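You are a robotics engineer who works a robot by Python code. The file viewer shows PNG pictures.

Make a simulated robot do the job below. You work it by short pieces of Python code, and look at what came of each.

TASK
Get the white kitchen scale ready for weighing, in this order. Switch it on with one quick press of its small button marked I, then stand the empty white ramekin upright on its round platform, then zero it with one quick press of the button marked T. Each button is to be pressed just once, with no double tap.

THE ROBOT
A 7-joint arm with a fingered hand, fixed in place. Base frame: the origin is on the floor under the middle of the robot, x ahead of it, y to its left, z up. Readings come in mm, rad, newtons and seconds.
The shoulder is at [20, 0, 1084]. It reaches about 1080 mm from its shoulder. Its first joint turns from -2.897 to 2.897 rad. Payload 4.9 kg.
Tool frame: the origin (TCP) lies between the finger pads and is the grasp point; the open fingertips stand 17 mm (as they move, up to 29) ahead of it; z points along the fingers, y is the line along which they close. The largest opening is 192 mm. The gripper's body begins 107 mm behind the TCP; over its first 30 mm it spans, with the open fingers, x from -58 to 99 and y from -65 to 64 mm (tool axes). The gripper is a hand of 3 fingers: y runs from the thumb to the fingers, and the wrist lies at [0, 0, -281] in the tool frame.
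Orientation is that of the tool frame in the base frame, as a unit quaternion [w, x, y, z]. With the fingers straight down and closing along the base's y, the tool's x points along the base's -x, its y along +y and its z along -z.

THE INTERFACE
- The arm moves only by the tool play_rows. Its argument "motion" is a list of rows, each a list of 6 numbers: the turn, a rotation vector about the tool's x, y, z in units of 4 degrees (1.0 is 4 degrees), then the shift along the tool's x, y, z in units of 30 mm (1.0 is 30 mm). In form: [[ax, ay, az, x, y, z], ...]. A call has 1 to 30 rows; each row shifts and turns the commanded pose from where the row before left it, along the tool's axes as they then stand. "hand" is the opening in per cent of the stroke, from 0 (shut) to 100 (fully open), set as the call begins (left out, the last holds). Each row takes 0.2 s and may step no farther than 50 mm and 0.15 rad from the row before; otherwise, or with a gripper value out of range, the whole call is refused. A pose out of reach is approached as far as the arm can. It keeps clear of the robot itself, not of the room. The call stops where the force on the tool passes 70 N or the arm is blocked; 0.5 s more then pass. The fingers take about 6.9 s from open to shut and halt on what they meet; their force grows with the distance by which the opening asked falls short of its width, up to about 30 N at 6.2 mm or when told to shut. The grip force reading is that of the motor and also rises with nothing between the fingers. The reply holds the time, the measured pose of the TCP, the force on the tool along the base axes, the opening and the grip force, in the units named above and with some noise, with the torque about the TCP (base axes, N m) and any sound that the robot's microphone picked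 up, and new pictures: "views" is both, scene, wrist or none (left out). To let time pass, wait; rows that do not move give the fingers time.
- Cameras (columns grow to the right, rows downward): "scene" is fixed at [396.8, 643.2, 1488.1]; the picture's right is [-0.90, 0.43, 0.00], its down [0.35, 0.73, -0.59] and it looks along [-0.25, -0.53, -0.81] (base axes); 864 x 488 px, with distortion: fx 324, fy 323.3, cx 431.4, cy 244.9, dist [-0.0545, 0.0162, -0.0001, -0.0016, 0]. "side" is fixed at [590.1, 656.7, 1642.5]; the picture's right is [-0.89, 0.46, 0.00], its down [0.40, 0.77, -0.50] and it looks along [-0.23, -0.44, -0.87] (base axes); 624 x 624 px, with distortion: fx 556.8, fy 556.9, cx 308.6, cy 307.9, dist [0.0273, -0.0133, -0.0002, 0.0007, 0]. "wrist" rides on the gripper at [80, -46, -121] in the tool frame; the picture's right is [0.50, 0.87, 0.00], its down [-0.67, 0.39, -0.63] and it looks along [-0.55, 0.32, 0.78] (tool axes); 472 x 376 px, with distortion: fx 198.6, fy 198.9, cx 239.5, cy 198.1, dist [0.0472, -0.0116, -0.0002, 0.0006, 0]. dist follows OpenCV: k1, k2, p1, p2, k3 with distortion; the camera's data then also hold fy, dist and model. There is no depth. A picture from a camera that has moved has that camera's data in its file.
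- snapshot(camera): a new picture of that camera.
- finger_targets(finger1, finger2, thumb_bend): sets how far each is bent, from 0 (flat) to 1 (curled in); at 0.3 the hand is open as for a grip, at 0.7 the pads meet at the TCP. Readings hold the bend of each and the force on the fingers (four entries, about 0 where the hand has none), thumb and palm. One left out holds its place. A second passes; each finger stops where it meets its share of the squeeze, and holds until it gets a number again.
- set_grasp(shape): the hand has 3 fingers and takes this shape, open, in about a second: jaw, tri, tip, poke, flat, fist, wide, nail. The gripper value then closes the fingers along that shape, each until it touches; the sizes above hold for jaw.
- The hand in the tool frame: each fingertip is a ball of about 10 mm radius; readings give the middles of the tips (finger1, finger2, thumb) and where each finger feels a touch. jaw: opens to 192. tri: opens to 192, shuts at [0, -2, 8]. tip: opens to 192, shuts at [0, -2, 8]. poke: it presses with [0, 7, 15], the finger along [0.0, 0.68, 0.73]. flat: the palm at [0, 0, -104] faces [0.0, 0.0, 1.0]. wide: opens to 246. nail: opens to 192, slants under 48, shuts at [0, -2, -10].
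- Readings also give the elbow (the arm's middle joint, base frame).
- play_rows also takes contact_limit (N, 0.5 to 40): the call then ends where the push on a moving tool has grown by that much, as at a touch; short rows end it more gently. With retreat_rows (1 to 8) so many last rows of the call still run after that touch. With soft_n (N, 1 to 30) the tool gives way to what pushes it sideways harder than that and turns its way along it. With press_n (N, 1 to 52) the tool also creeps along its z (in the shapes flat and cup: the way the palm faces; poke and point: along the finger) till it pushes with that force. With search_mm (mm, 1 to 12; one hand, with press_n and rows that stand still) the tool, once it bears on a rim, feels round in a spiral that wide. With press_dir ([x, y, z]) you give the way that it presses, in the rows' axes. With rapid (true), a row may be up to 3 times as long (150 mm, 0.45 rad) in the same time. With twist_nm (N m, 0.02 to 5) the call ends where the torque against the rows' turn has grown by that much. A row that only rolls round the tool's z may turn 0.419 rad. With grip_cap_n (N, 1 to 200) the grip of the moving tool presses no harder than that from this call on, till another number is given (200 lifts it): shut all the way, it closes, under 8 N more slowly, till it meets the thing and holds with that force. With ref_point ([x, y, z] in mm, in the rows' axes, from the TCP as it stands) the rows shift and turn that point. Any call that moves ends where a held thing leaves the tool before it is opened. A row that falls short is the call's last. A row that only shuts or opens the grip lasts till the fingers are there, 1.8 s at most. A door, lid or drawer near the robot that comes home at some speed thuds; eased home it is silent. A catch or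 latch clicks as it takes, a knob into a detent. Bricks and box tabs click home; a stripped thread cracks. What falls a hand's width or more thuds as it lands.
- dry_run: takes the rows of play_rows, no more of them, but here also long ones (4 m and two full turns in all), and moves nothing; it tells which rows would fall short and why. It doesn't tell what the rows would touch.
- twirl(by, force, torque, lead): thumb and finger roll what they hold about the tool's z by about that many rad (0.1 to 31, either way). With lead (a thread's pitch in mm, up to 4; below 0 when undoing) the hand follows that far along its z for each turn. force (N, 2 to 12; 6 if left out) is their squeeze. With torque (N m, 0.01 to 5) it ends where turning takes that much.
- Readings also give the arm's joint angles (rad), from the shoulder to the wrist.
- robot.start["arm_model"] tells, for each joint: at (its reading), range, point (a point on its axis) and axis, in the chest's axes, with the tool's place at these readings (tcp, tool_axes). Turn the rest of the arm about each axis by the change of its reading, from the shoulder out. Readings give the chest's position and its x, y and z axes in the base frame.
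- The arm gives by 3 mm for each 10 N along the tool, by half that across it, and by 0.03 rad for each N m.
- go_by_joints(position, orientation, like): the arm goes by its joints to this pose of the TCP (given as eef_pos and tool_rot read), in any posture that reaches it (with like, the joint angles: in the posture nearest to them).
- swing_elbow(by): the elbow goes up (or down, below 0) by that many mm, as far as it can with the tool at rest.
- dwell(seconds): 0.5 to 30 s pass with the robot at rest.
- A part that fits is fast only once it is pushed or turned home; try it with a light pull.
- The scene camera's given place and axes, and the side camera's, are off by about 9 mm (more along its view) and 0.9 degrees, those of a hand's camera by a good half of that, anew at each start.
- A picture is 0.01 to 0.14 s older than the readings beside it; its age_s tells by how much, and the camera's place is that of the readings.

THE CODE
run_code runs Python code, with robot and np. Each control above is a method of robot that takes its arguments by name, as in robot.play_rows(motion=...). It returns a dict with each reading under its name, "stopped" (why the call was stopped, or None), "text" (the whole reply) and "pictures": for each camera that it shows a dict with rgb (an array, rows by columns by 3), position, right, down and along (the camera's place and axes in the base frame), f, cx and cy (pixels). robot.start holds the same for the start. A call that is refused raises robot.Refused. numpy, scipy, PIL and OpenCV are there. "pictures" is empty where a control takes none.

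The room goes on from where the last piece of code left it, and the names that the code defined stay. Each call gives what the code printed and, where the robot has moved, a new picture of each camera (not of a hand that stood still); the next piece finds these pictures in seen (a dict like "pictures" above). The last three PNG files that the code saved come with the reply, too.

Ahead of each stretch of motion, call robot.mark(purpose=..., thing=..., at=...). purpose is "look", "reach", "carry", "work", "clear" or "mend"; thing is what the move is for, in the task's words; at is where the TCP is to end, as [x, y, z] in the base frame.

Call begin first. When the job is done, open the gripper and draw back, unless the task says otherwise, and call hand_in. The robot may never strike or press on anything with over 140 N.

Request:
begin()

```text
The code runs in /workdir/runs/start0.
time: 0.0
eef_pos: [586.1, -128.2, 964.1]
tool_rot: [0.0, 0.001, 1.0, 0.0]
force: [0.2, -0.2, 0.9]
torque: [0.02, -0.02, 0.0]
opening: 191.8
gripper_force: 0.1
shape: jaw
bend: [0.3, 0.3, 0.3]
finger forces: [0.0, 0.0, 0.1, 0.0, 0.1, 0.0]
fingertips: [[91.5, 53.0, 8.3], [-90.9, 52.8, 8.0], [-0.3, -106.5, 7.7]]
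joint angles: [0.106, 0.314, 0.202, 1.504, 0.0, 1.119, -1.677]
elbow: [198.2, -21.7, 1391.8]
chest position: [-0.1, -1.5, 1084.0]
chest axes: [[1.0, 0.0, -0.0001], [0.0, 1.0, 0.0], [0.0001, 0.0, 1.0]]
at 0 s; pictures: scene, wrist, side
```

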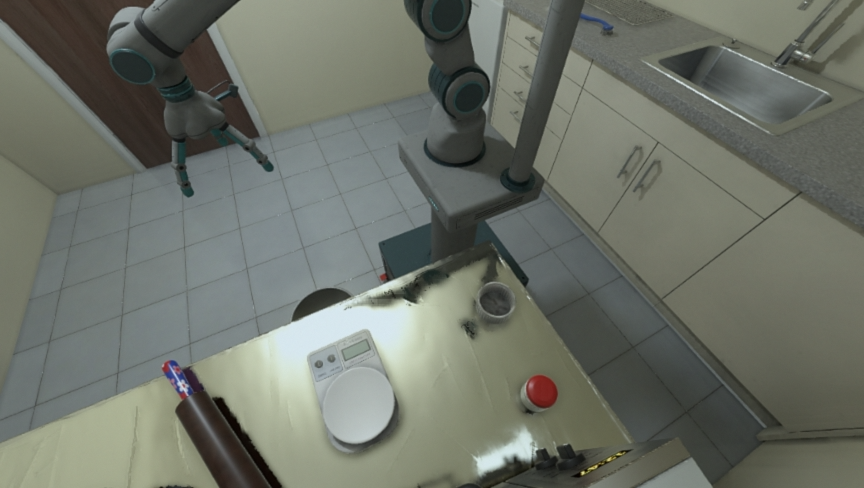

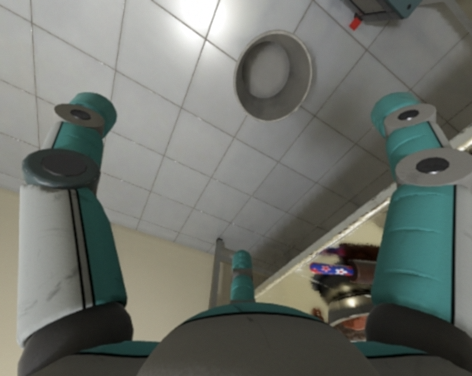

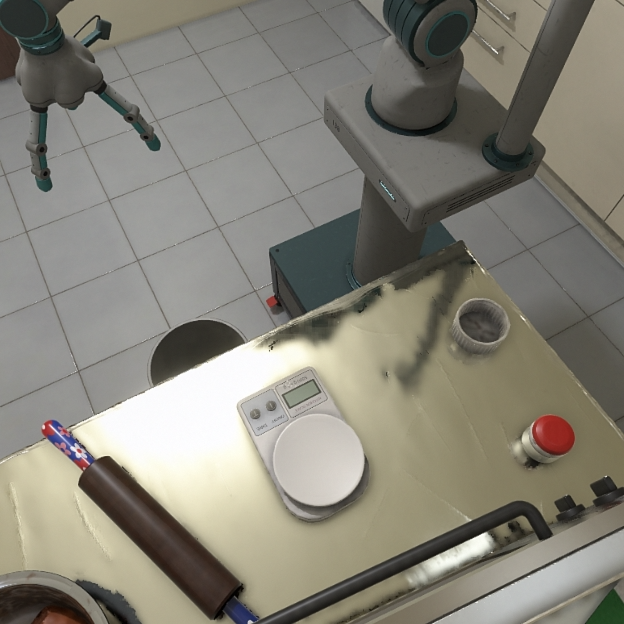

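```python
from PIL import Image
import cv2, json
S=robot.start
print({k:v for k,v in S.items() if k not in('pictures','text')})
for k,p in S['pictures'].items():
    print(k,{a:b for a,b in p.items() if a!='rgb'})
def crop(p,box,s,name):
    im=Image.fromarray(np.asarray(p['rgb'] if isinstance(p,dict) else p).astype(np.uint8)).crop(box)
    im=im.resize((im.width*s,im.height*s),Image.BICUBIC); im.save(name)
crop(S['pictures']['side'],(220,350,390,540),6,'a.png')
crop(S['pictures']['scene'],(290,315,420,460),7,'b.png')
crop(S['pictures']['side'],(430,275,530,375),8,'c.png')
```

```text
{'stopped': None, 'time': 0.0, 'eef_pos': [586.1, -128.2, 964.1], 'tool_rot': [0.0, 0.001, 1.0, 0.0], 'force': [0.2, -0.2, 0.9], 'torque': [0.02, -0.02, 0.0], 'opening': 191.8, 'gripper_force': 0.1, 'shape': 'jaw', 'bend': [0.3, 0.3, 0.3], 'finger forces': [0.0, 0.0, 0.1, 0.0, 0.1, 0.0], 'fingertips': [[91.5, 53.0, 8.3], [-90.9, 52.8, 8.0], [-0.3, -106.5, 7.7]], 'joint angles': [0.106, 0.314, 0.202, 1.504, 0.0, 1.119, -1.677], 'elbow': [198.2, -21.7, 1391.8], 'chest position': [-0.1, -1.5, 1084.0], 'chest axes': [[1.0, 0.0, -0.0001], [0.0, 1.0, 0.0], [0.0001, 0.0, 1.0]], 'arm_model': {'at': [0.10594, 0.31503, 0.20228, 1.50517, -0.00017, 1.11911, -1.67674], 'range': [[-2.86234, 2.86234], [-1.46608, 2.05949], [-0.45379, 1.65806], [0.03491, 2.56563], [-2.86234, 2.86234], [-2.00713, 2.00713], [-3.00197, 3.00197]], 'point': [[19.9, 0.0, -173.2], [19.9, 0.0, 0.2], [75.6, -5.9, 172.2], [198.8, -19.0, 309.8], [336.6, -33.7, 286.7], [585.7, -128.8, 161.7], [585.7, -128.8, 91.7]], 'axis': [[0.0001, 0.0, -1.0], [0.1057, 0.9944, 0.0], [0.1057, 0.9944, 0.0], [0.1057, 0.9944, 0.0], [0.8947, -0.0951, -0.4364], [0.1056, 0.9944, -0.0001], [0.0001, -0.0001, -1.0]], 'slides': [False, False, False, False, False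, False, False], 'tcp': [585.7, -128.8, -119.5], 'tool_axes': [[-1.0, -0.0001, -0.0001], [-0.0001, 1.0, -0.0001], [0.0001, -0.0001, -1.0]]}}
scene {'position': array([ 396.8,  643.2, 1488.1]), 'right': array([-0.9009,  0.4339,  0.    ]), 'down': array([ 0.3513,  0.7293, -0.5872]), 'along': array([-0.2548, -0.529 , -0.8095]), 'f': 324.0, 'cx': 431.4, 'cy': 244.9, 'fy': 323.3, 'dist': array([-0.0545,  0.0162, -0.0001, -0.0016,  0.    ]), 'model': 'radial', 'age_s': 0.1}
wrist {'position': array([ 506.4, -175.8, 1085.3]), 'right': array([-4.996e-01,  8.663e-01, -8.000e-04]), 'down': array([0.6707, 0.3874, 0.6325]), 'along': array([ 0.5482,  0.3154, -0.7746]), 'f': 198.6, 'cx': 239.5, 'cy': 198.1, 'fy': 198.9, 'dist': array([ 0.0472, -0.0116, -0.0002,  0.0006,  0.    ]), 'model': 'radial', 'age_s': 0.09}
side {'position': array([ 590.1,  656.7, 1642.5]), 'right': array([-0.8866,  0.4626,  0.    ]), 'down': array([ 0.4019,  0.7702, -0.4953]), 'along': array([-0.2291, -0.4391, -0.8687]), 'f': 556.8, 'cx': 308.6, 'cy': 307.9, 'fy': 556.9, 'dist': array([ 0.0273, -0.0133, -0.0002,  0.0007,  0.    ]), 'model': 'radial', 'age_s': 0.09}
at 0 s; pictures: a.png, b.png, c.png
```

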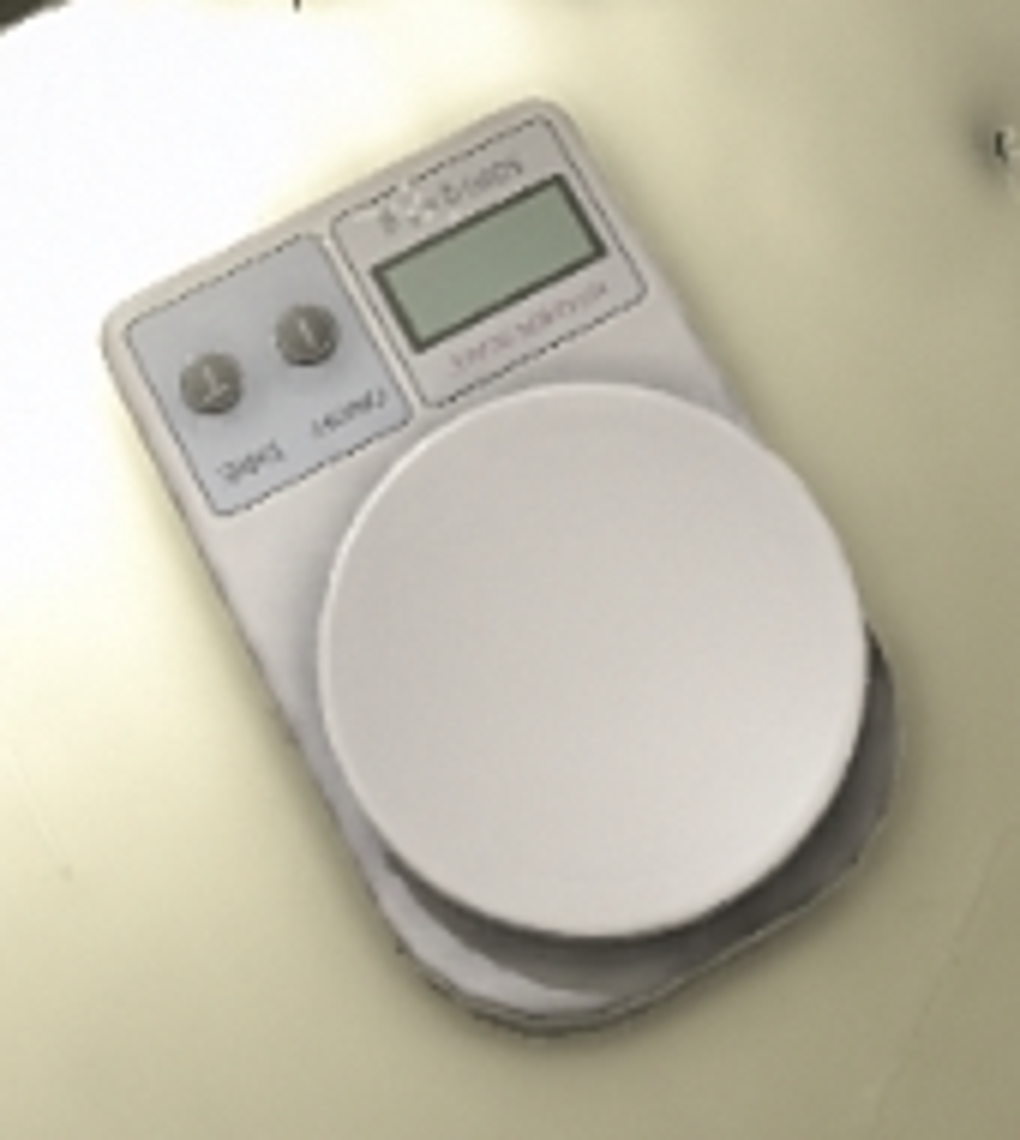

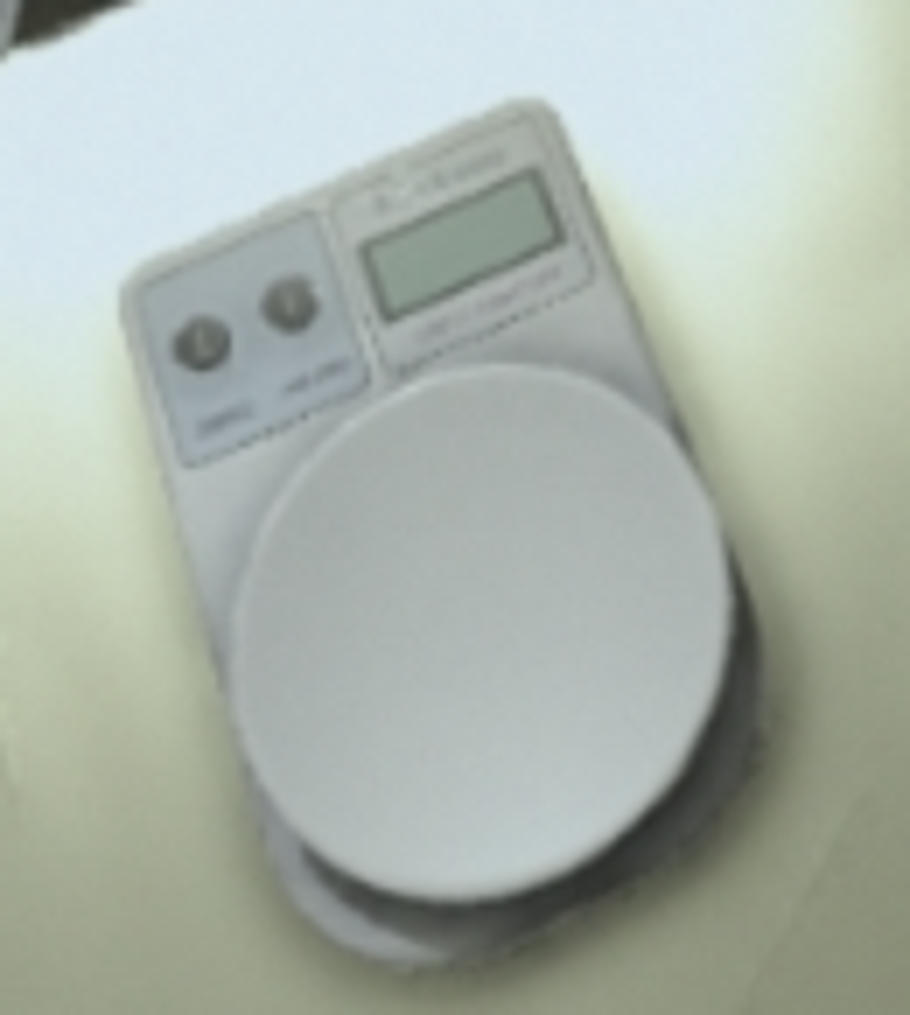

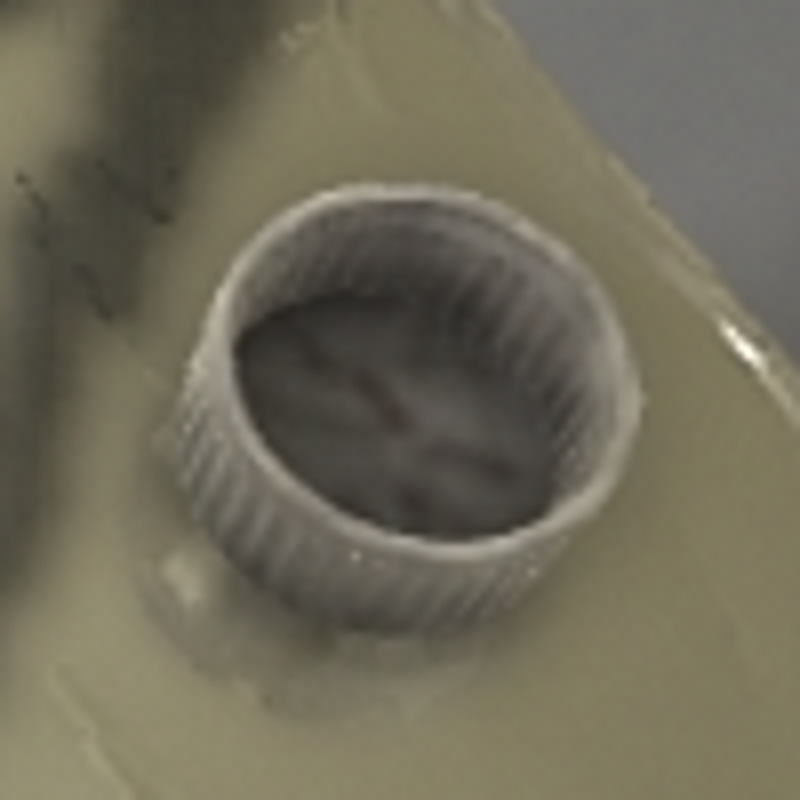

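```python
from scipy.spatial.transform import Rotation as Rot
np.set_printoptions(precision=2,suppress=True)
def Kof(p): return np.array([[p['f'],0,p['cx']],[0,p.get('fy',p['f']),p['cy']],[0,0,1.]])
def Rof(p): return np.array([p['right'],p['down'],p['along']]).T
def ray(p,uv):
    n=cv2.undistortPoints(np.array([[uv]],float),Kof(p),np.array(p['dist']))[0,0]
    d=Rof(p)@np.array([n[0],n[1],1]); return np.array(p['position'],float),d/np.linalg.norm(d)
def proj(p,X):
    X=np.atleast_2d(np.array(X,float)); c=(X-p['position'])@Rof(p)
    return cv2.projectPoints(c,np.zeros(3),np.zeros(3),Kof(p),np.array(p['dist']))[0][:,0]
def tri(rs):
    A=np.zeros((3,3));b=np.zeros(3)
    for o,d in rs:
        M=np.eye(3)-np.outer(d,d);A+=M;b+=M@o
    X=np.linalg.solve(A,b)
    return X,[round(float(np.linalg.norm(np.cross(X-o,d))),1) for o,d in rs]
def onz(p,uv,z):
    o,d=ray(p,uv);return o+d*(z-o[2])/d[2]
def avg(cam,n=8):
    ps=[robot.snapshot(camera=cam)['pictures'][cam] for _ in range(n)]
    p=dict(ps[-1]);p['rgb']=np.mean([q['rgb'].astype(float) for q in ps],0).round().clip(0,255).astype(np.uint8)
    for k in('position','right','down','along'): p[k]=np.mean([q[k] for q in ps],0)
    return p
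sd=avg('side');sc=avg('scene');w0=avg('wrist')
def un(box,s,xy): return ((xy[0]+.5)/s-.5+box[0],(xy[1]+.5)/s-.5+box[1])
A=lambda x,y:un((220,350),6,(x,y));B=lambda x,y:un((290,315),7,(x,y))
pts={'T':(A(212,382),B(202,342)),'I':(A(306,335),B(290,303)),'d1':(A(372,268),B(360,245)),'d2':(A(560,173),B(538,168)),'d3':(A(607,254),B(566,238)),'d4':(A(418,354),B(387,322)),'plat':(A(594,660),B(481,632))}
for k,(a,b) in pts.items(): print(k,tri([ray(sd,a),ray(sc,b)]))
def qR(q): return Rot.from_quat([q[1],q[2],q[3],q[0]]).as_matrix()
tips=np.array(S['eef_pos'])+np.array(S['fingertips'])@qR(S['tool_rot']).T
print(tips,proj(sd,tips),proj(sc,tips),proj(w0,tips))
crop(sd,(0,0,200,210),5,'a.png');crop(sc,(130,50,300,220),6,'b.png');crop(sc,(460,265,530,335),12,'c.png')
```

```text
T (array([529.88, 356.16, 778.61]), [2.9, 2.9])
I (array([501.84, 355.89, 778.34]), [2.9, 2.9])
d1 (array([477.1 , 345.6 , 774.09]), [3.1, 3.1])
d2 (array([417.53, 343.48, 769.38]), [3.5, 3.5])
d3 (array([417.22, 370.48, 770.68]), [2.8, 2.8])
d4 (array([476.71, 372.95, 773.69]), [2.7, 2.7])
plat (array([476.29, 474.8 , 797.6 ]), [4.5, 4.5])
[[ 494.71  -75.02  955.8 ]
 [ 677.11  -75.58  956.1 ]
 [ 586.19 -234.7   956.4 ]] [[157.67 152.19]
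 [ 49.35 189.95]
 [ 76.87 110.34]] [[268.65 173.14]
 [189.87 196.54]
 [224.65 147.19]] [[391.18 115.51]
 [240.96 261.6 ]
 [ 91.54 115.05]]
at 0 s; pictures: a.png, b.png, c.png
```

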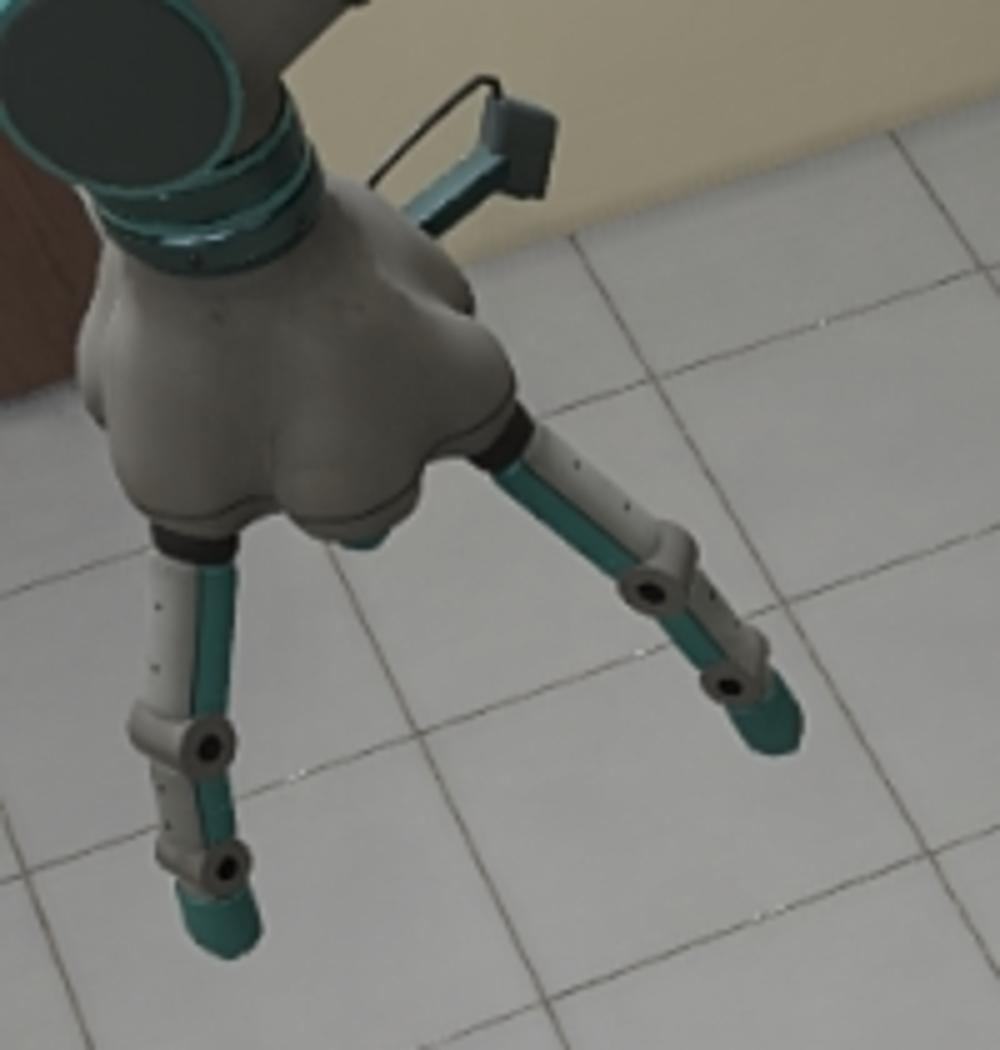

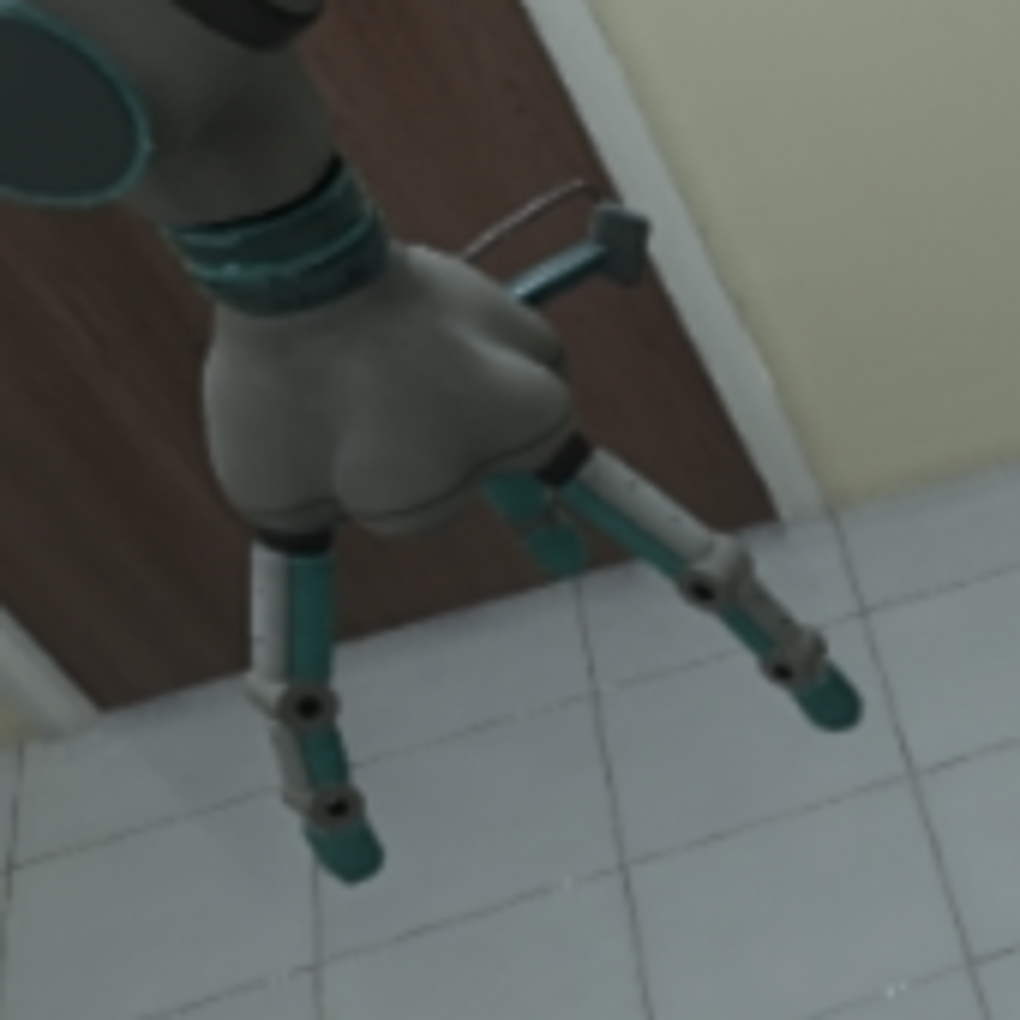

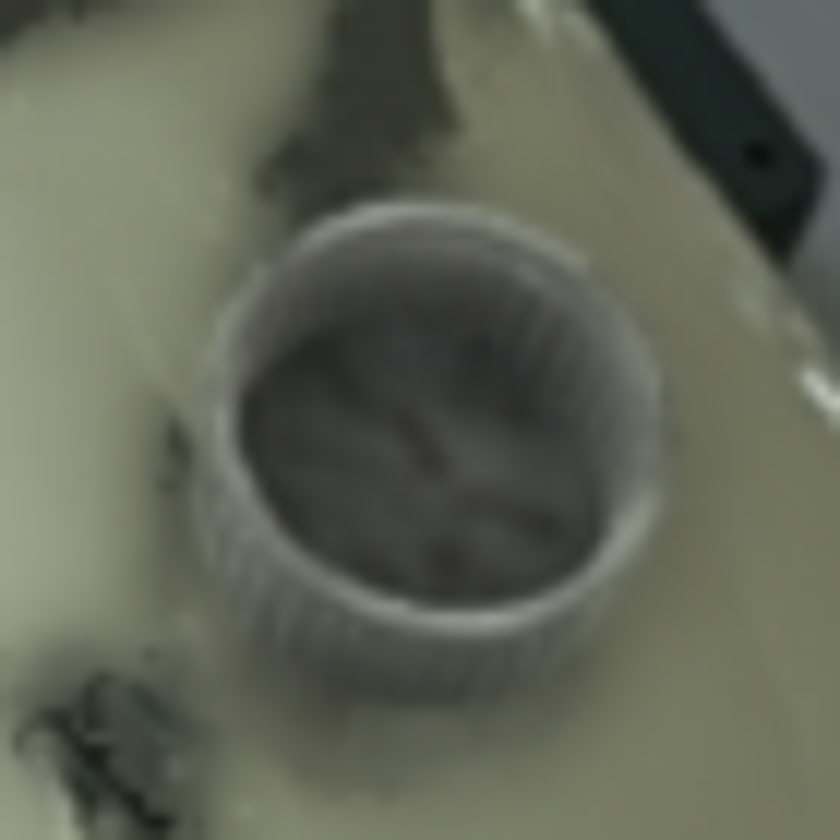

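```python
crop(sd,(0,0,624,624),2,'a.png');crop(sc,(0,0,864,488),2,'b.png');crop(w0,(0,0,472,376),3,'c.png')
```

```text
at 0 s; pictures: a.png, b.png, c.png
```

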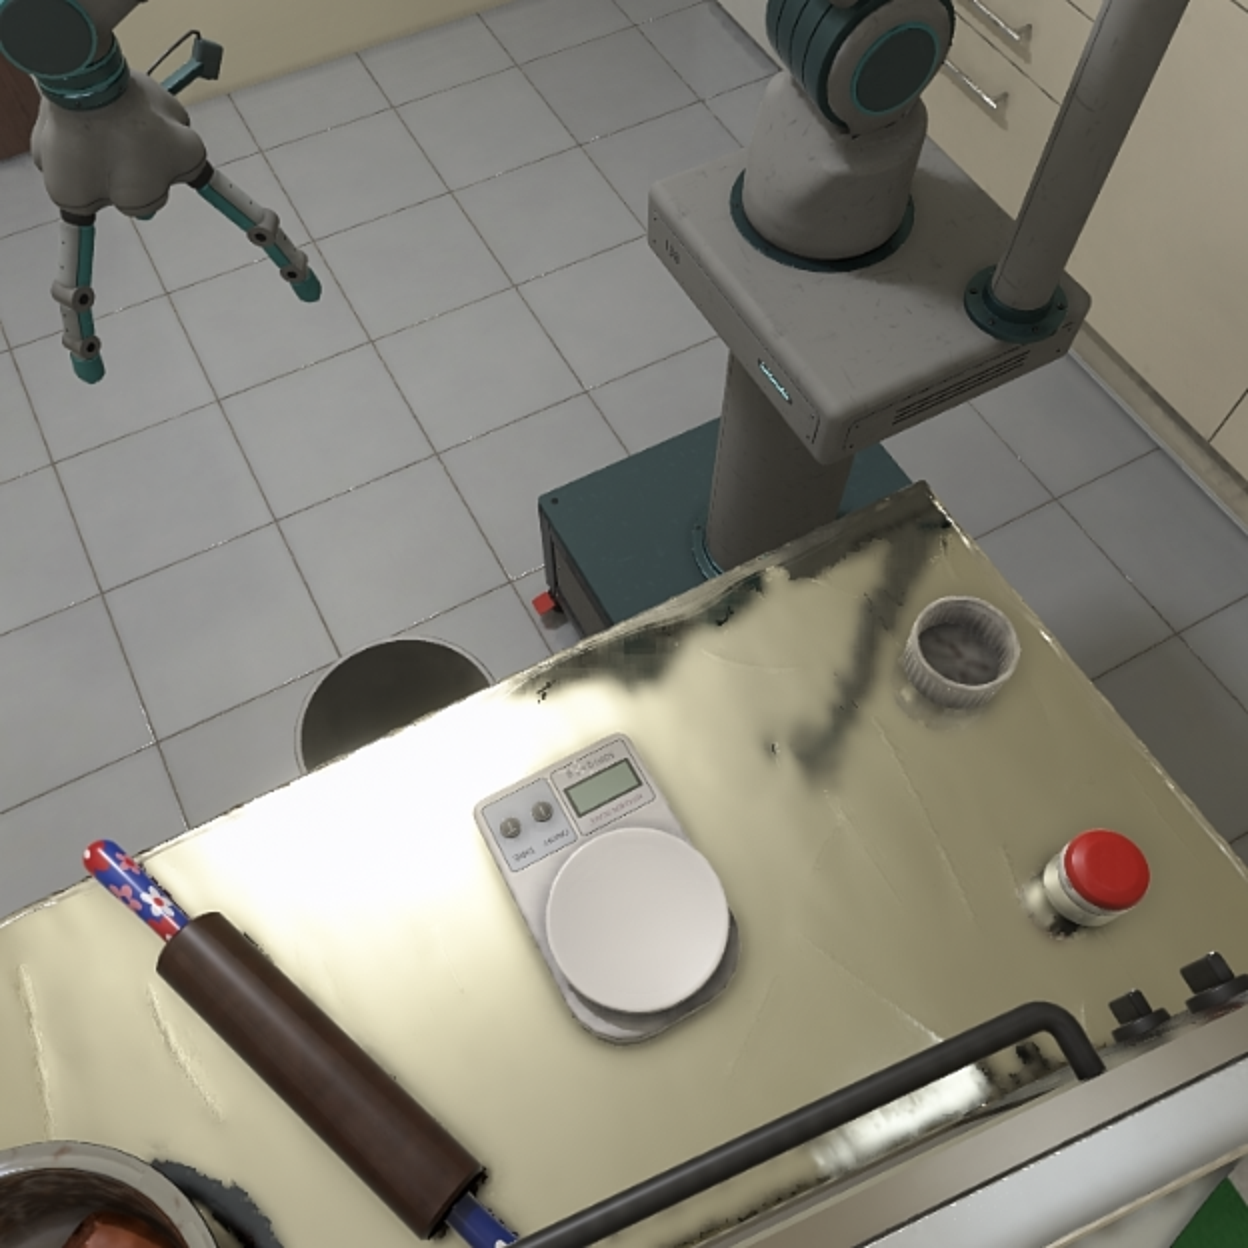

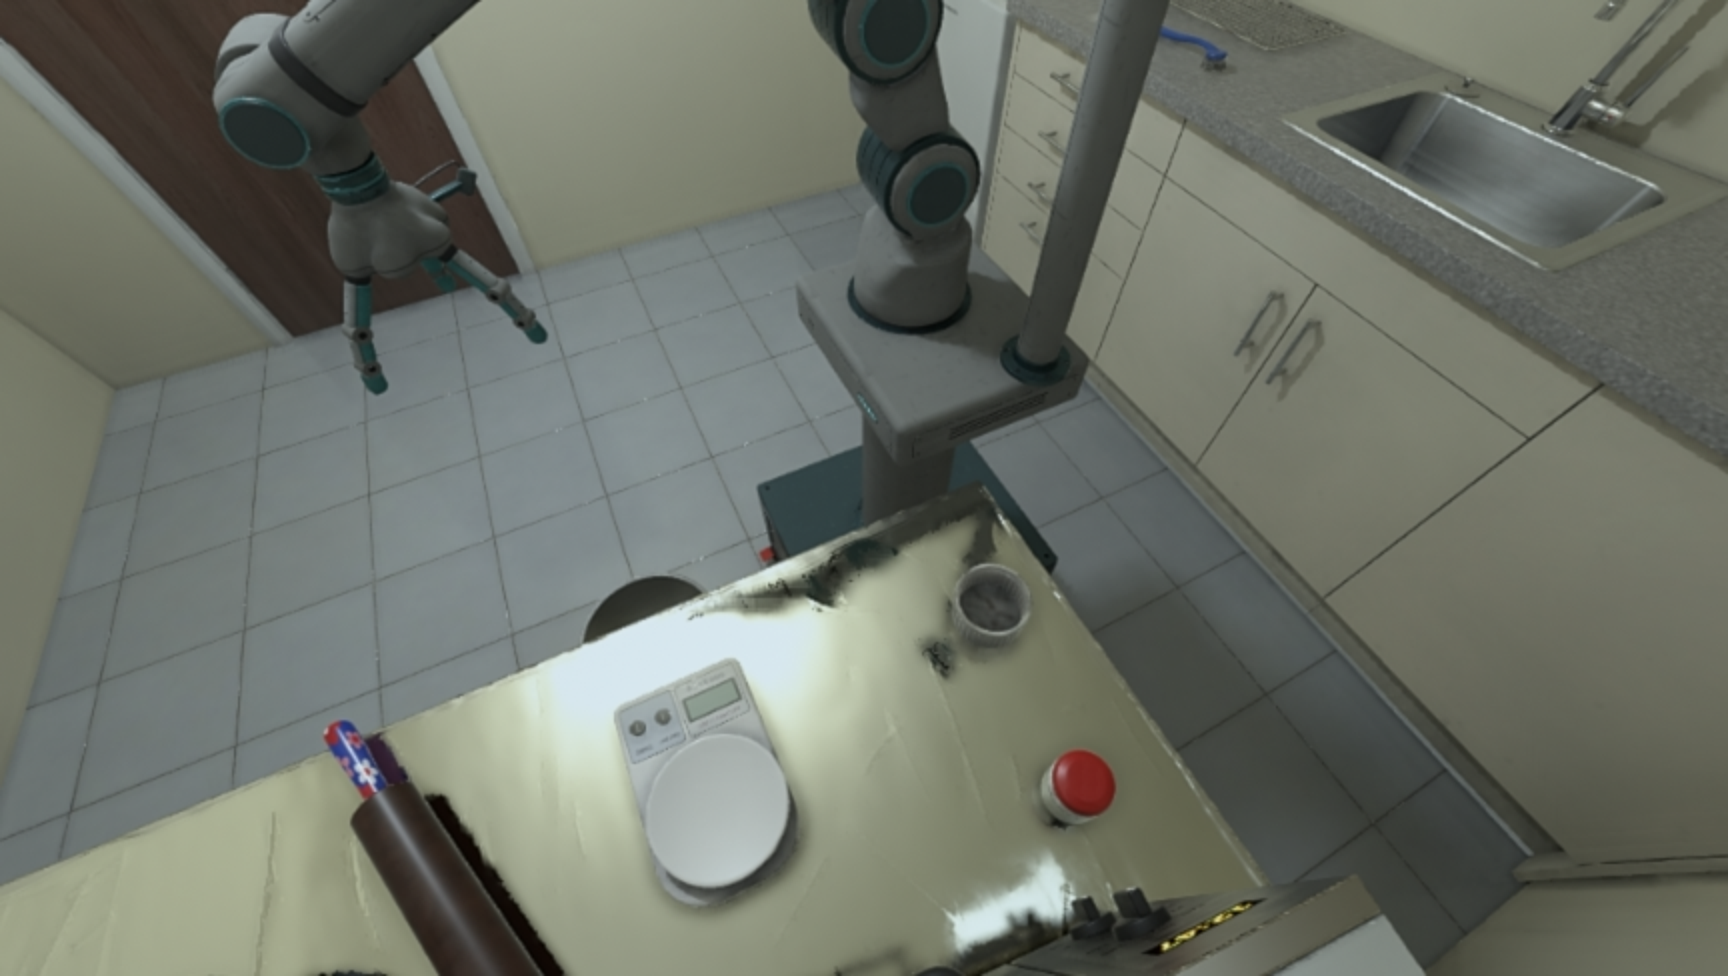

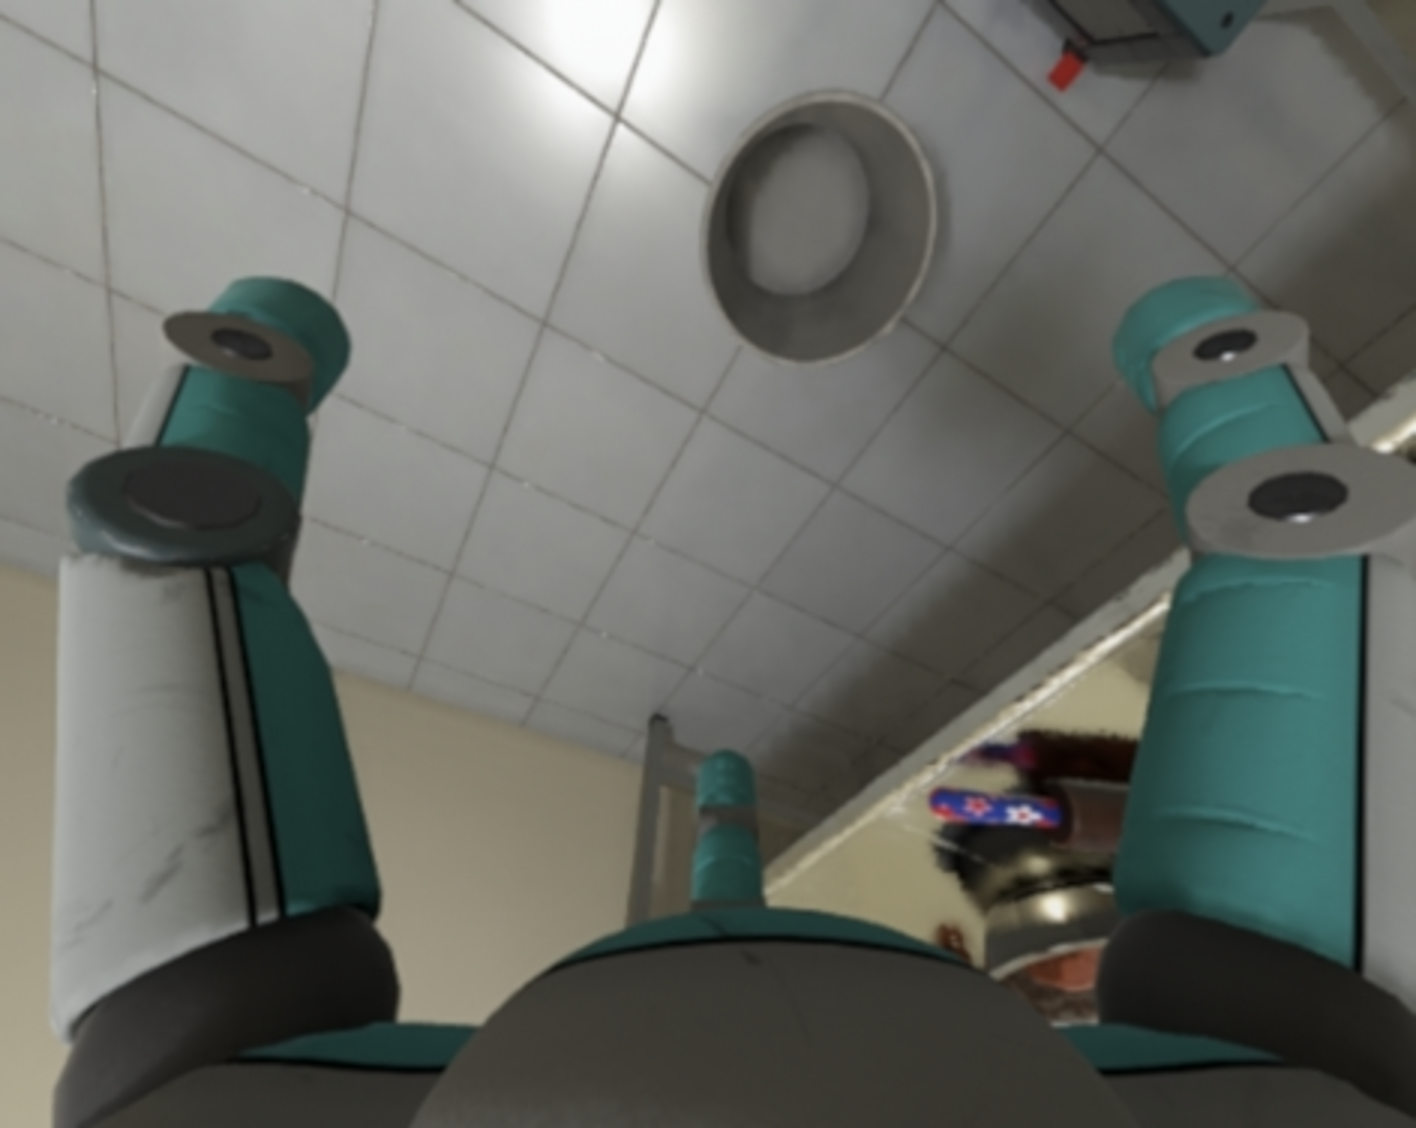

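```python
fs=[(263,151),(398,111),(451,193),(581,145),(524,66),(513,285),(641,228),(168,293),(219,401),(53,463),(277,521),(101,593),(158,741),(438,455),(584,393),(373,341),(511,579),(1056,499),(1178,634),(637,26),(703,99),(315,240)]
fc=[(366,423),(258,454),(371,494),(479,457),(585,422),(681,389),(565,359),(654,328),(739,302),(494,539),(607,494),(712,453),(375,584),(243,631),(250,534),(121,579),(140,489),(99,682),(381,688),(513,633),(1102,497),(1178,588),(1266,693),(1374,822),(1041,424),(468,390),(771,358)]
fw=[(95,68),(348,212),(618,119),(545,322),(704,411),(835,486),(944,348),(1099,152),(490,465),(636,533),(107,288),(449,573),(756,587),(1069,433),(949,549),(580,626)]
F={'sd':[un((0,0),2,p) for p in fs],'sc':[un((0,0),2,p) for p in fc],'w0':[un((0,0),3,p) for p in fw]}
P={'sd':sd,'sc':sc,'w0':w0}
for k in F:
    print(k,[tuple(onz(P[k],uv,0)[:2].round().astype(int).tolist()) for uv in F[k]])
```

```text
sd [(305, -1586), (-11, -1576), (-10, -1271), (-329, -1281), (-335, -1591), (-13, -961), (-323, -987), (615, -1261), (611, -942), (925, -938), (605, -627), (920, -623), (911, -309), (293, -631), (-13, -640), (296, -950), (286, -325), (-653, -24), (-657, 290), (-641, -1603), (-647, -1293), (300, -1270)]
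sc [(1226, -1246), (1537, -1257), (1217, -935), (911, -940), (592, -940), (281, -947), (596, -1259), (283, -1281), (-33, -1285), (907, -618), (591, -634), (273, -648), (1215, -610), (1530, -612), (1536, -936), (1845, -925), (1852, -1261), (1839, -612), (1211, -302), (900, -311), (-672, -14), (-671, 307), (-672, 618), (-674, 932), (-675, -319), (913, -1253), (-31, -956)]
w0 [(907, -907), (908, -595), (600, -288), (905, -289), (904, 19), (908, 327), (599, 327), (294, 328), (1214, -294), (1214, 23), (1216, -908), (1525, -297), (1211, 327), (600, 642), (909, 637), (1529, 19)]
at 0 s; pictures: none, as the robot has not moved
```

```python
from scipy.optimize import least_squares
w0['Rt']=qR(S['tool_rot'])
sd['cam']=0;sc['cam']=1;w0['cam']=2
def corr(p,x):
    c=x[6*p['cam']:6*p['cam']+6];q=dict(p);R0=Rof(p)
    R=R0@Rot.from_rotvec(c[3:]).as_matrix()
    q['position']=np.array(p['position'])+R0@c[:3];q['right'],q['down'],q['along']=R.T
    return q
G=[]
for k in F:
    ij=[np.round((onz(P[k],uv,0)[:2]-[-20,0])/312) for uv in F[k]]
    G.append((P[k],np.array(ij),np.array(F[k])))
known=[(sd,tips[0],un((0,0),5,(771,725)),1),(sd,tips[1],un((0,0),5,(227,926)),1),
(sc,tips[0],un((130,50),6,(834,704)),.8),(sc,tips[1],un((130,50),6,(352,852)),.8),(sc,tips[2],un((130,50),6,(561,551)),.8),
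(w0,tips[0],un((0,0),3,(1187,345)),2),(w0,tips[2],un((0,0),3,(280,345)),2),(w0,tips[1],un((0,0),3,(726,778)),1)]
free={k:[(sd,a,.4),(sc,b,.4)] for k,(a,b) in pts.items() if k!='plat'}
free['screw']=[(sd,un((0,0),2,(555,500)),.6),(sc,un((0,0),2,(768,488)),.6),(w0,un((0,0),3,(1228,20)),.6)]
free['flower']=[(sd,un((0,0),2,(158,902)),1),(sc,un((0,0),2,(367,772)),1),(w0,un((0,0),3,(1022,815)),1)]
free['j1']=[(sd,un((0,0),5,(651,593)),.4),(sc,un((130,50),6,(703,591)),.4)]
free['j2']=[(sd,un((0,0),5,(729,686)),.4),(sc,un((130,50),6,(781,671)),.4)]
free['j3']=[(sd,un((0,0),5,(209,747)),.4),(sc,un((130,50),6,(309,706)),.4)]
free['j4']=[(sd,un((0,0),5,(227,868)),.4),(sc,un((130,50),6,(338,807)),.4)]
def BA():
    names=list(free)
    x0=np.r_[np.zeros(18),-20,0,310,0,np.concatenate([tri([ray(p,uv) for p,uv,s in free[n]])[0] for n in names])]
    def res(x):
        r=[x[:18]/np.r_[6,6,9,.01,.01,.01,6,6,9,.01,.01,.01,3,3,4,.006,.006,.006]]
        ox,oy,s,a=x[18:22]
        for p,ij,uv in G:
            xy=ij*s@np.array([[np.cos(a),np.sin(a)],[-np.sin(a),np.cos(a)]])+[ox,oy]
            r.append(((proj(corr(p,x),np.c_[xy,np.zeros(len(xy))])-uv)/.5).ravel())
        for p,X,uv,s in known: r.append((proj(corr(p,x),X)[0]-uv)/s)
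        for i,n in enumerate(names):
            for p,uv,s in free[n]: r.append((proj(corr(p,x),x[22+3*i:25+3*i])[0]-uv)/s)
        return np.concatenate(r)
    o=least_squares(res,x0,x_scale='jac',loss='soft_l1',f_scale=2)
    sg=np.sqrt(np.diag(np.linalg.inv(o.jac.T@o.jac)))
    x=o.x
    for i in range(3): print('cam',i,x[6*i:6*i+3],np.degrees(x[6*i+3:6*i+6]))
    print('grid',x[18:22],'rms',np.sqrt(np.mean(o.fun**2)),'max',np.abs(o.fun).max(),np.abs(o.fun).argmax(),len(o.fun))
    X={n:x[22+3*i:25+3*i] for i,n in enumerate(names)}
    for i,n in enumerate(names): print(n,X[n],sg[22+3*i:25+3*i])
    return x,X
cx_,X=BA()
def fitcircle(obs,x0):
    def res(c):
        return np.concatenate([[np.linalg.norm(onz(corr(p,cx_),uv,c[2])[:2]-c[:2])-c[3] for uv in uvs] for p,uvs in obs])
    o=least_squares(res,x0);return o.x,np.abs(o.fun).max()
C=lambda x,y:un((430,275),8,(x,y));D=lambda x,y:un((460,265),12,(x,y))
rimobs=[(sd,[C(*p) for p in[(400,184),(520,215),(605,300),(640,400),(590,513),(470,560),(340,530),(240,440),(208,330),(270,222)]]),(sc,[D(*p) for p in[(420,200),(560,245),(645,360),(662,480),(590,600),(470,634),(330,595),(235,490),(210,390),(290,250)]])]
platobs=[(sd,[A(*p) for p in[(600,380),(760,440),(868,660),(790,860),(610,940),(420,880),(318,650),(395,460)]]),(sc,[B(*p) for p in[(505,362),(660,415),(731,600),(650,810),(465,902),(305,845),(230,670),(310,455)]])]
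print('rim',fitcircle(rimobs,[130,350,800,45]));print('plat',fitcircle(platobs,[476,474,800,70]))
print('corner',tri([ray(corr(sd,cx_),un((0,0),2,(924,481))),ray(corr(sc,cx_),un((0,0),2,(984,485)))]))
print('jar',tri([ray(corr(sd,cx_),un((0,0),2,(1108,868))),ray(corr(sc,cx_),un((0,0),2,(1085,782)))]))
print('knob',tri([ray(corr(sd,cx_),un((0,0),2,(1208,968))),ray(corr(sc,cx_),un((0,0),2,(1130,900)))]))
```

```text
cam 0 [-4.95  3.99  4.1 ] [-0.59  0.37  0.53]
cam 1 [-8.26  2.68 13.01] [-0.77 -0.02  0.21]
cam 2 [-1.9   1.32 -3.17] [ 0.03  0.24 -0.33]
grid [-19.39  14.66 309.12   0.  ] rms 3.4781912084263755 max 43.06384363635535 190 216
T [535.63 367.34 788.37] [1.81 2.76 5.67]
I [508.3  367.91 789.66] [1.81 2.82 5.82]
d1 [484.26 358.9  787.45] [1.81 2.92 6.01]
d2 [426.97 358.92 787.12] [1.95 3.1  6.45]
d3 [426.78 384.7  787.36] [2.02 2.97 6.45]
d4 [484.07 385.09 786.04] [1.88 2.82 6.05]
screw [356.98  24.29 671.29] [2.18 2.19 3.56]
flower [794.07 297.94 797.48] [2.01 2.26 2.33]
j1 [ 518.02  -75.41 1019.9 ] [0.95 4.72 3.57]
j2 [505.64 -66.41 983.76] [0.96 4.8  3.89]
j3 [ 656.19  -74.39 1020.25] [1.27 4.28 3.24]
j4 [668.86 -67.89 981.33] [1.33 4.29 3.49]
rim (array([132.57, 409.95, 811.45,  43.92]), np.float64(2.235429277081316))
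plat (array([482.84, 478.36, 801.55,  68.77]), np.float64(0.8529655828150169))
corner (array([  2.97, 212.73, 709.4 ]), [3.3, 3.3])
jar (array([161.01, 616.09, 822.14]), [0.7, 0.7])
knob (array([240.49, 693.81, 992.24]), [0.3, 0.3])
at 0 s; pictures: none, as the robot has not moved
```

```python
free['screw']=free['screw'][:2]
cx_,X=BA()
print('rim',fitcircle(rimobs,[130,350,800,45]));print('plat',fitcircle(platobs,[476,474,800,70]))
T2=lambda a,b:tri([ray(corr(sd,cx_),un((0,0),2,a)),ray(corr(sc,cx_),un((0,0),2,b))])
print('corner',T2((924,481),(984,485)),'jar',T2((1108,868),(1085,782)),'knob',T2((1208,968),(1130,900)))
print('pole',T2((1016,300),(1036,358)),'platecorner',T2((830,415),(900,430)),'base',T2((822,205),(909,288)))
```

```text
cam 0 [-3.12  2.96  3.17] [-0.62  0.32  0.57]
cam 1 [-6.93  2.01 12.76] [-0.79 -0.05  0.26]
cam 2 [-1.85  1.69 -0.98] [ 0.06  0.14 -0.28]
grid [-18.74  14.72 309.23   0.  ] rms 1.2761177518795543 max 8.85061668250978 30 214
T [534.73 367.6  789.29] [1.76 2.7  5.66]
I [507.4  368.21 790.63] [1.76 2.76 5.82]
d1 [483.36 359.22 788.46] [1.75 2.86 6.  ]
d2 [426.09 359.32 788.24] [1.89 3.04 6.44]
d3 [425.91 385.11 788.52] [1.96 2.91 6.44]
d4 [483.18 385.43 787.08] [1.82 2.76 6.05]
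screw [ 227.93 -220.4   289.21] [ 5.66 15.63 23.1 ]
flower [794.31 296.84 796.12] [1.97 2.15 2.23]
j1 [ 516.74  -75.87 1020.37] [0.93 4.69 3.54]
j2 [504.39 -66.81 984.22] [0.94 4.77 3.87]
j3 [ 655.1   -75.07 1020.73] [1.27 4.25 3.22]
j4 [667.83 -68.55 981.78] [1.33 4.26 3.46]
rim (array([132.37, 410.82, 813.47,  43.82]), np.float64(2.257887685697469))
plat (array([481.97, 478.69, 802.67,  68.75]), np.float64(0.8539377882163137))
corner (array([  2.5 , 213.49, 710.47]), [3.4, 3.4]) jar (array([160.9 , 616.54, 824.36]), [0.6, 0.6]) knob (array([239.99, 694.07, 994.05]), [0.4, 0.4])
pole (array([-63.76, 180.23, 902.78]), [1.1, 1.1]) platecorner (array([143.24, 200.84, 887.81]), [0.1, 0.1]) base (array([ 30.11,   7.91, 919.49]), [2.2, 2.2])
at 0 s; pictures: none, as the robot has not moved
```

```python
robot.mark(purpose="reach",thing="button marked I",at=[507,368,806])
r=robot.set_grasp(shape="poke");print(r['text'])
```

```text
time: 1.6
eef_pos: [586.1, -128.3, 964.2]
tool_rot: [0.0, 0.001, 1.0, 0.0]
force: [-0.1, -0.5, 0.3]
torque: [0.01, 0.04, 0.02]
opening: 0.0
gripper_force: 0.0
shape: poke
bend: [0.77, 0.77, 0.92]
finger forces: [0.0, 0.0, 0.1, 0.0, 0.0, 0.0]
fingertips: [[22.8, 12.7, -36.6], [-22.7, 13.2, -38.6], [-0.3, 1.9, 6.6]]
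joint angles: [0.106, 0.314, 0.202, 1.504, 0.0, 1.119, -1.677]
elbow: [198.2, -21.7, 1391.8]
chest position: [-0.1, -1.5, 1084.0]
chest axes: [[1.0, 0.0, -0.0001], [0.0, 1.0, 0.0], [0.0001, 0.0, 1.0]]
at 2 s; pictures: scene, wrist, side
```

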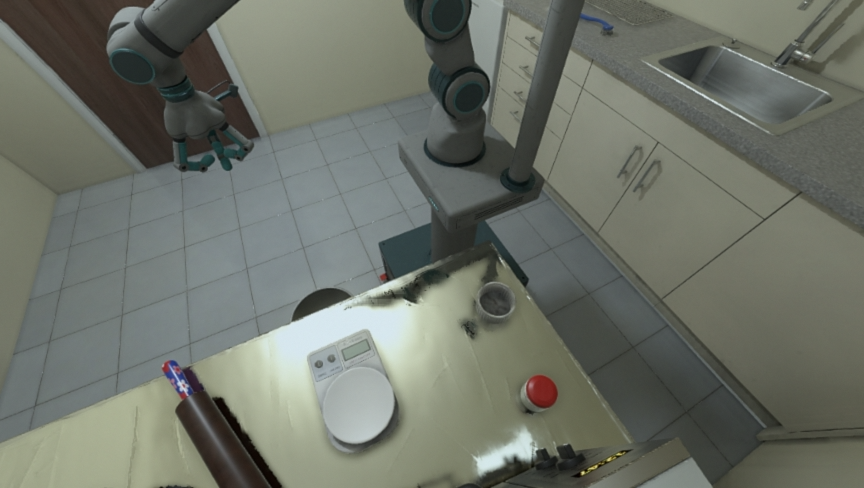

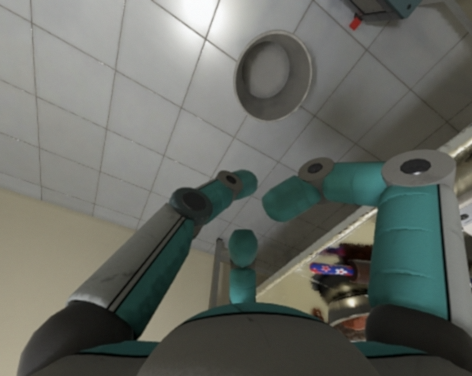

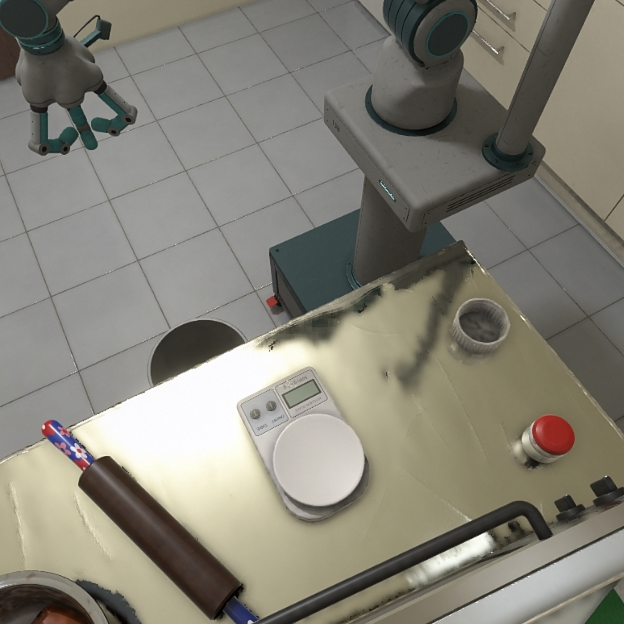

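```python
def state(n=8):
    rs=[robot.snapshot(camera='wrist') for _ in range(n)]
    return rs
rs=state(2);print({k:v for k,v in rs[0].items() if k!='pictures'})
sd1=avg('side');sc1=avg('scene');w1=avg('wrist');sd1['cam']=0;sc1['cam']=1;w1['cam']=2
crop(sd1,(10,50,150,170),7,'a.png');crop(sc1,(160,100,270,190),9,'b.png');crop(w1,(160,120,360,300),5,'c.png')
```

```text
{'stopped': None, 'text': 'taken', 'taken': ''}
at 2 s; pictures: a.png, b.png, c.png
```

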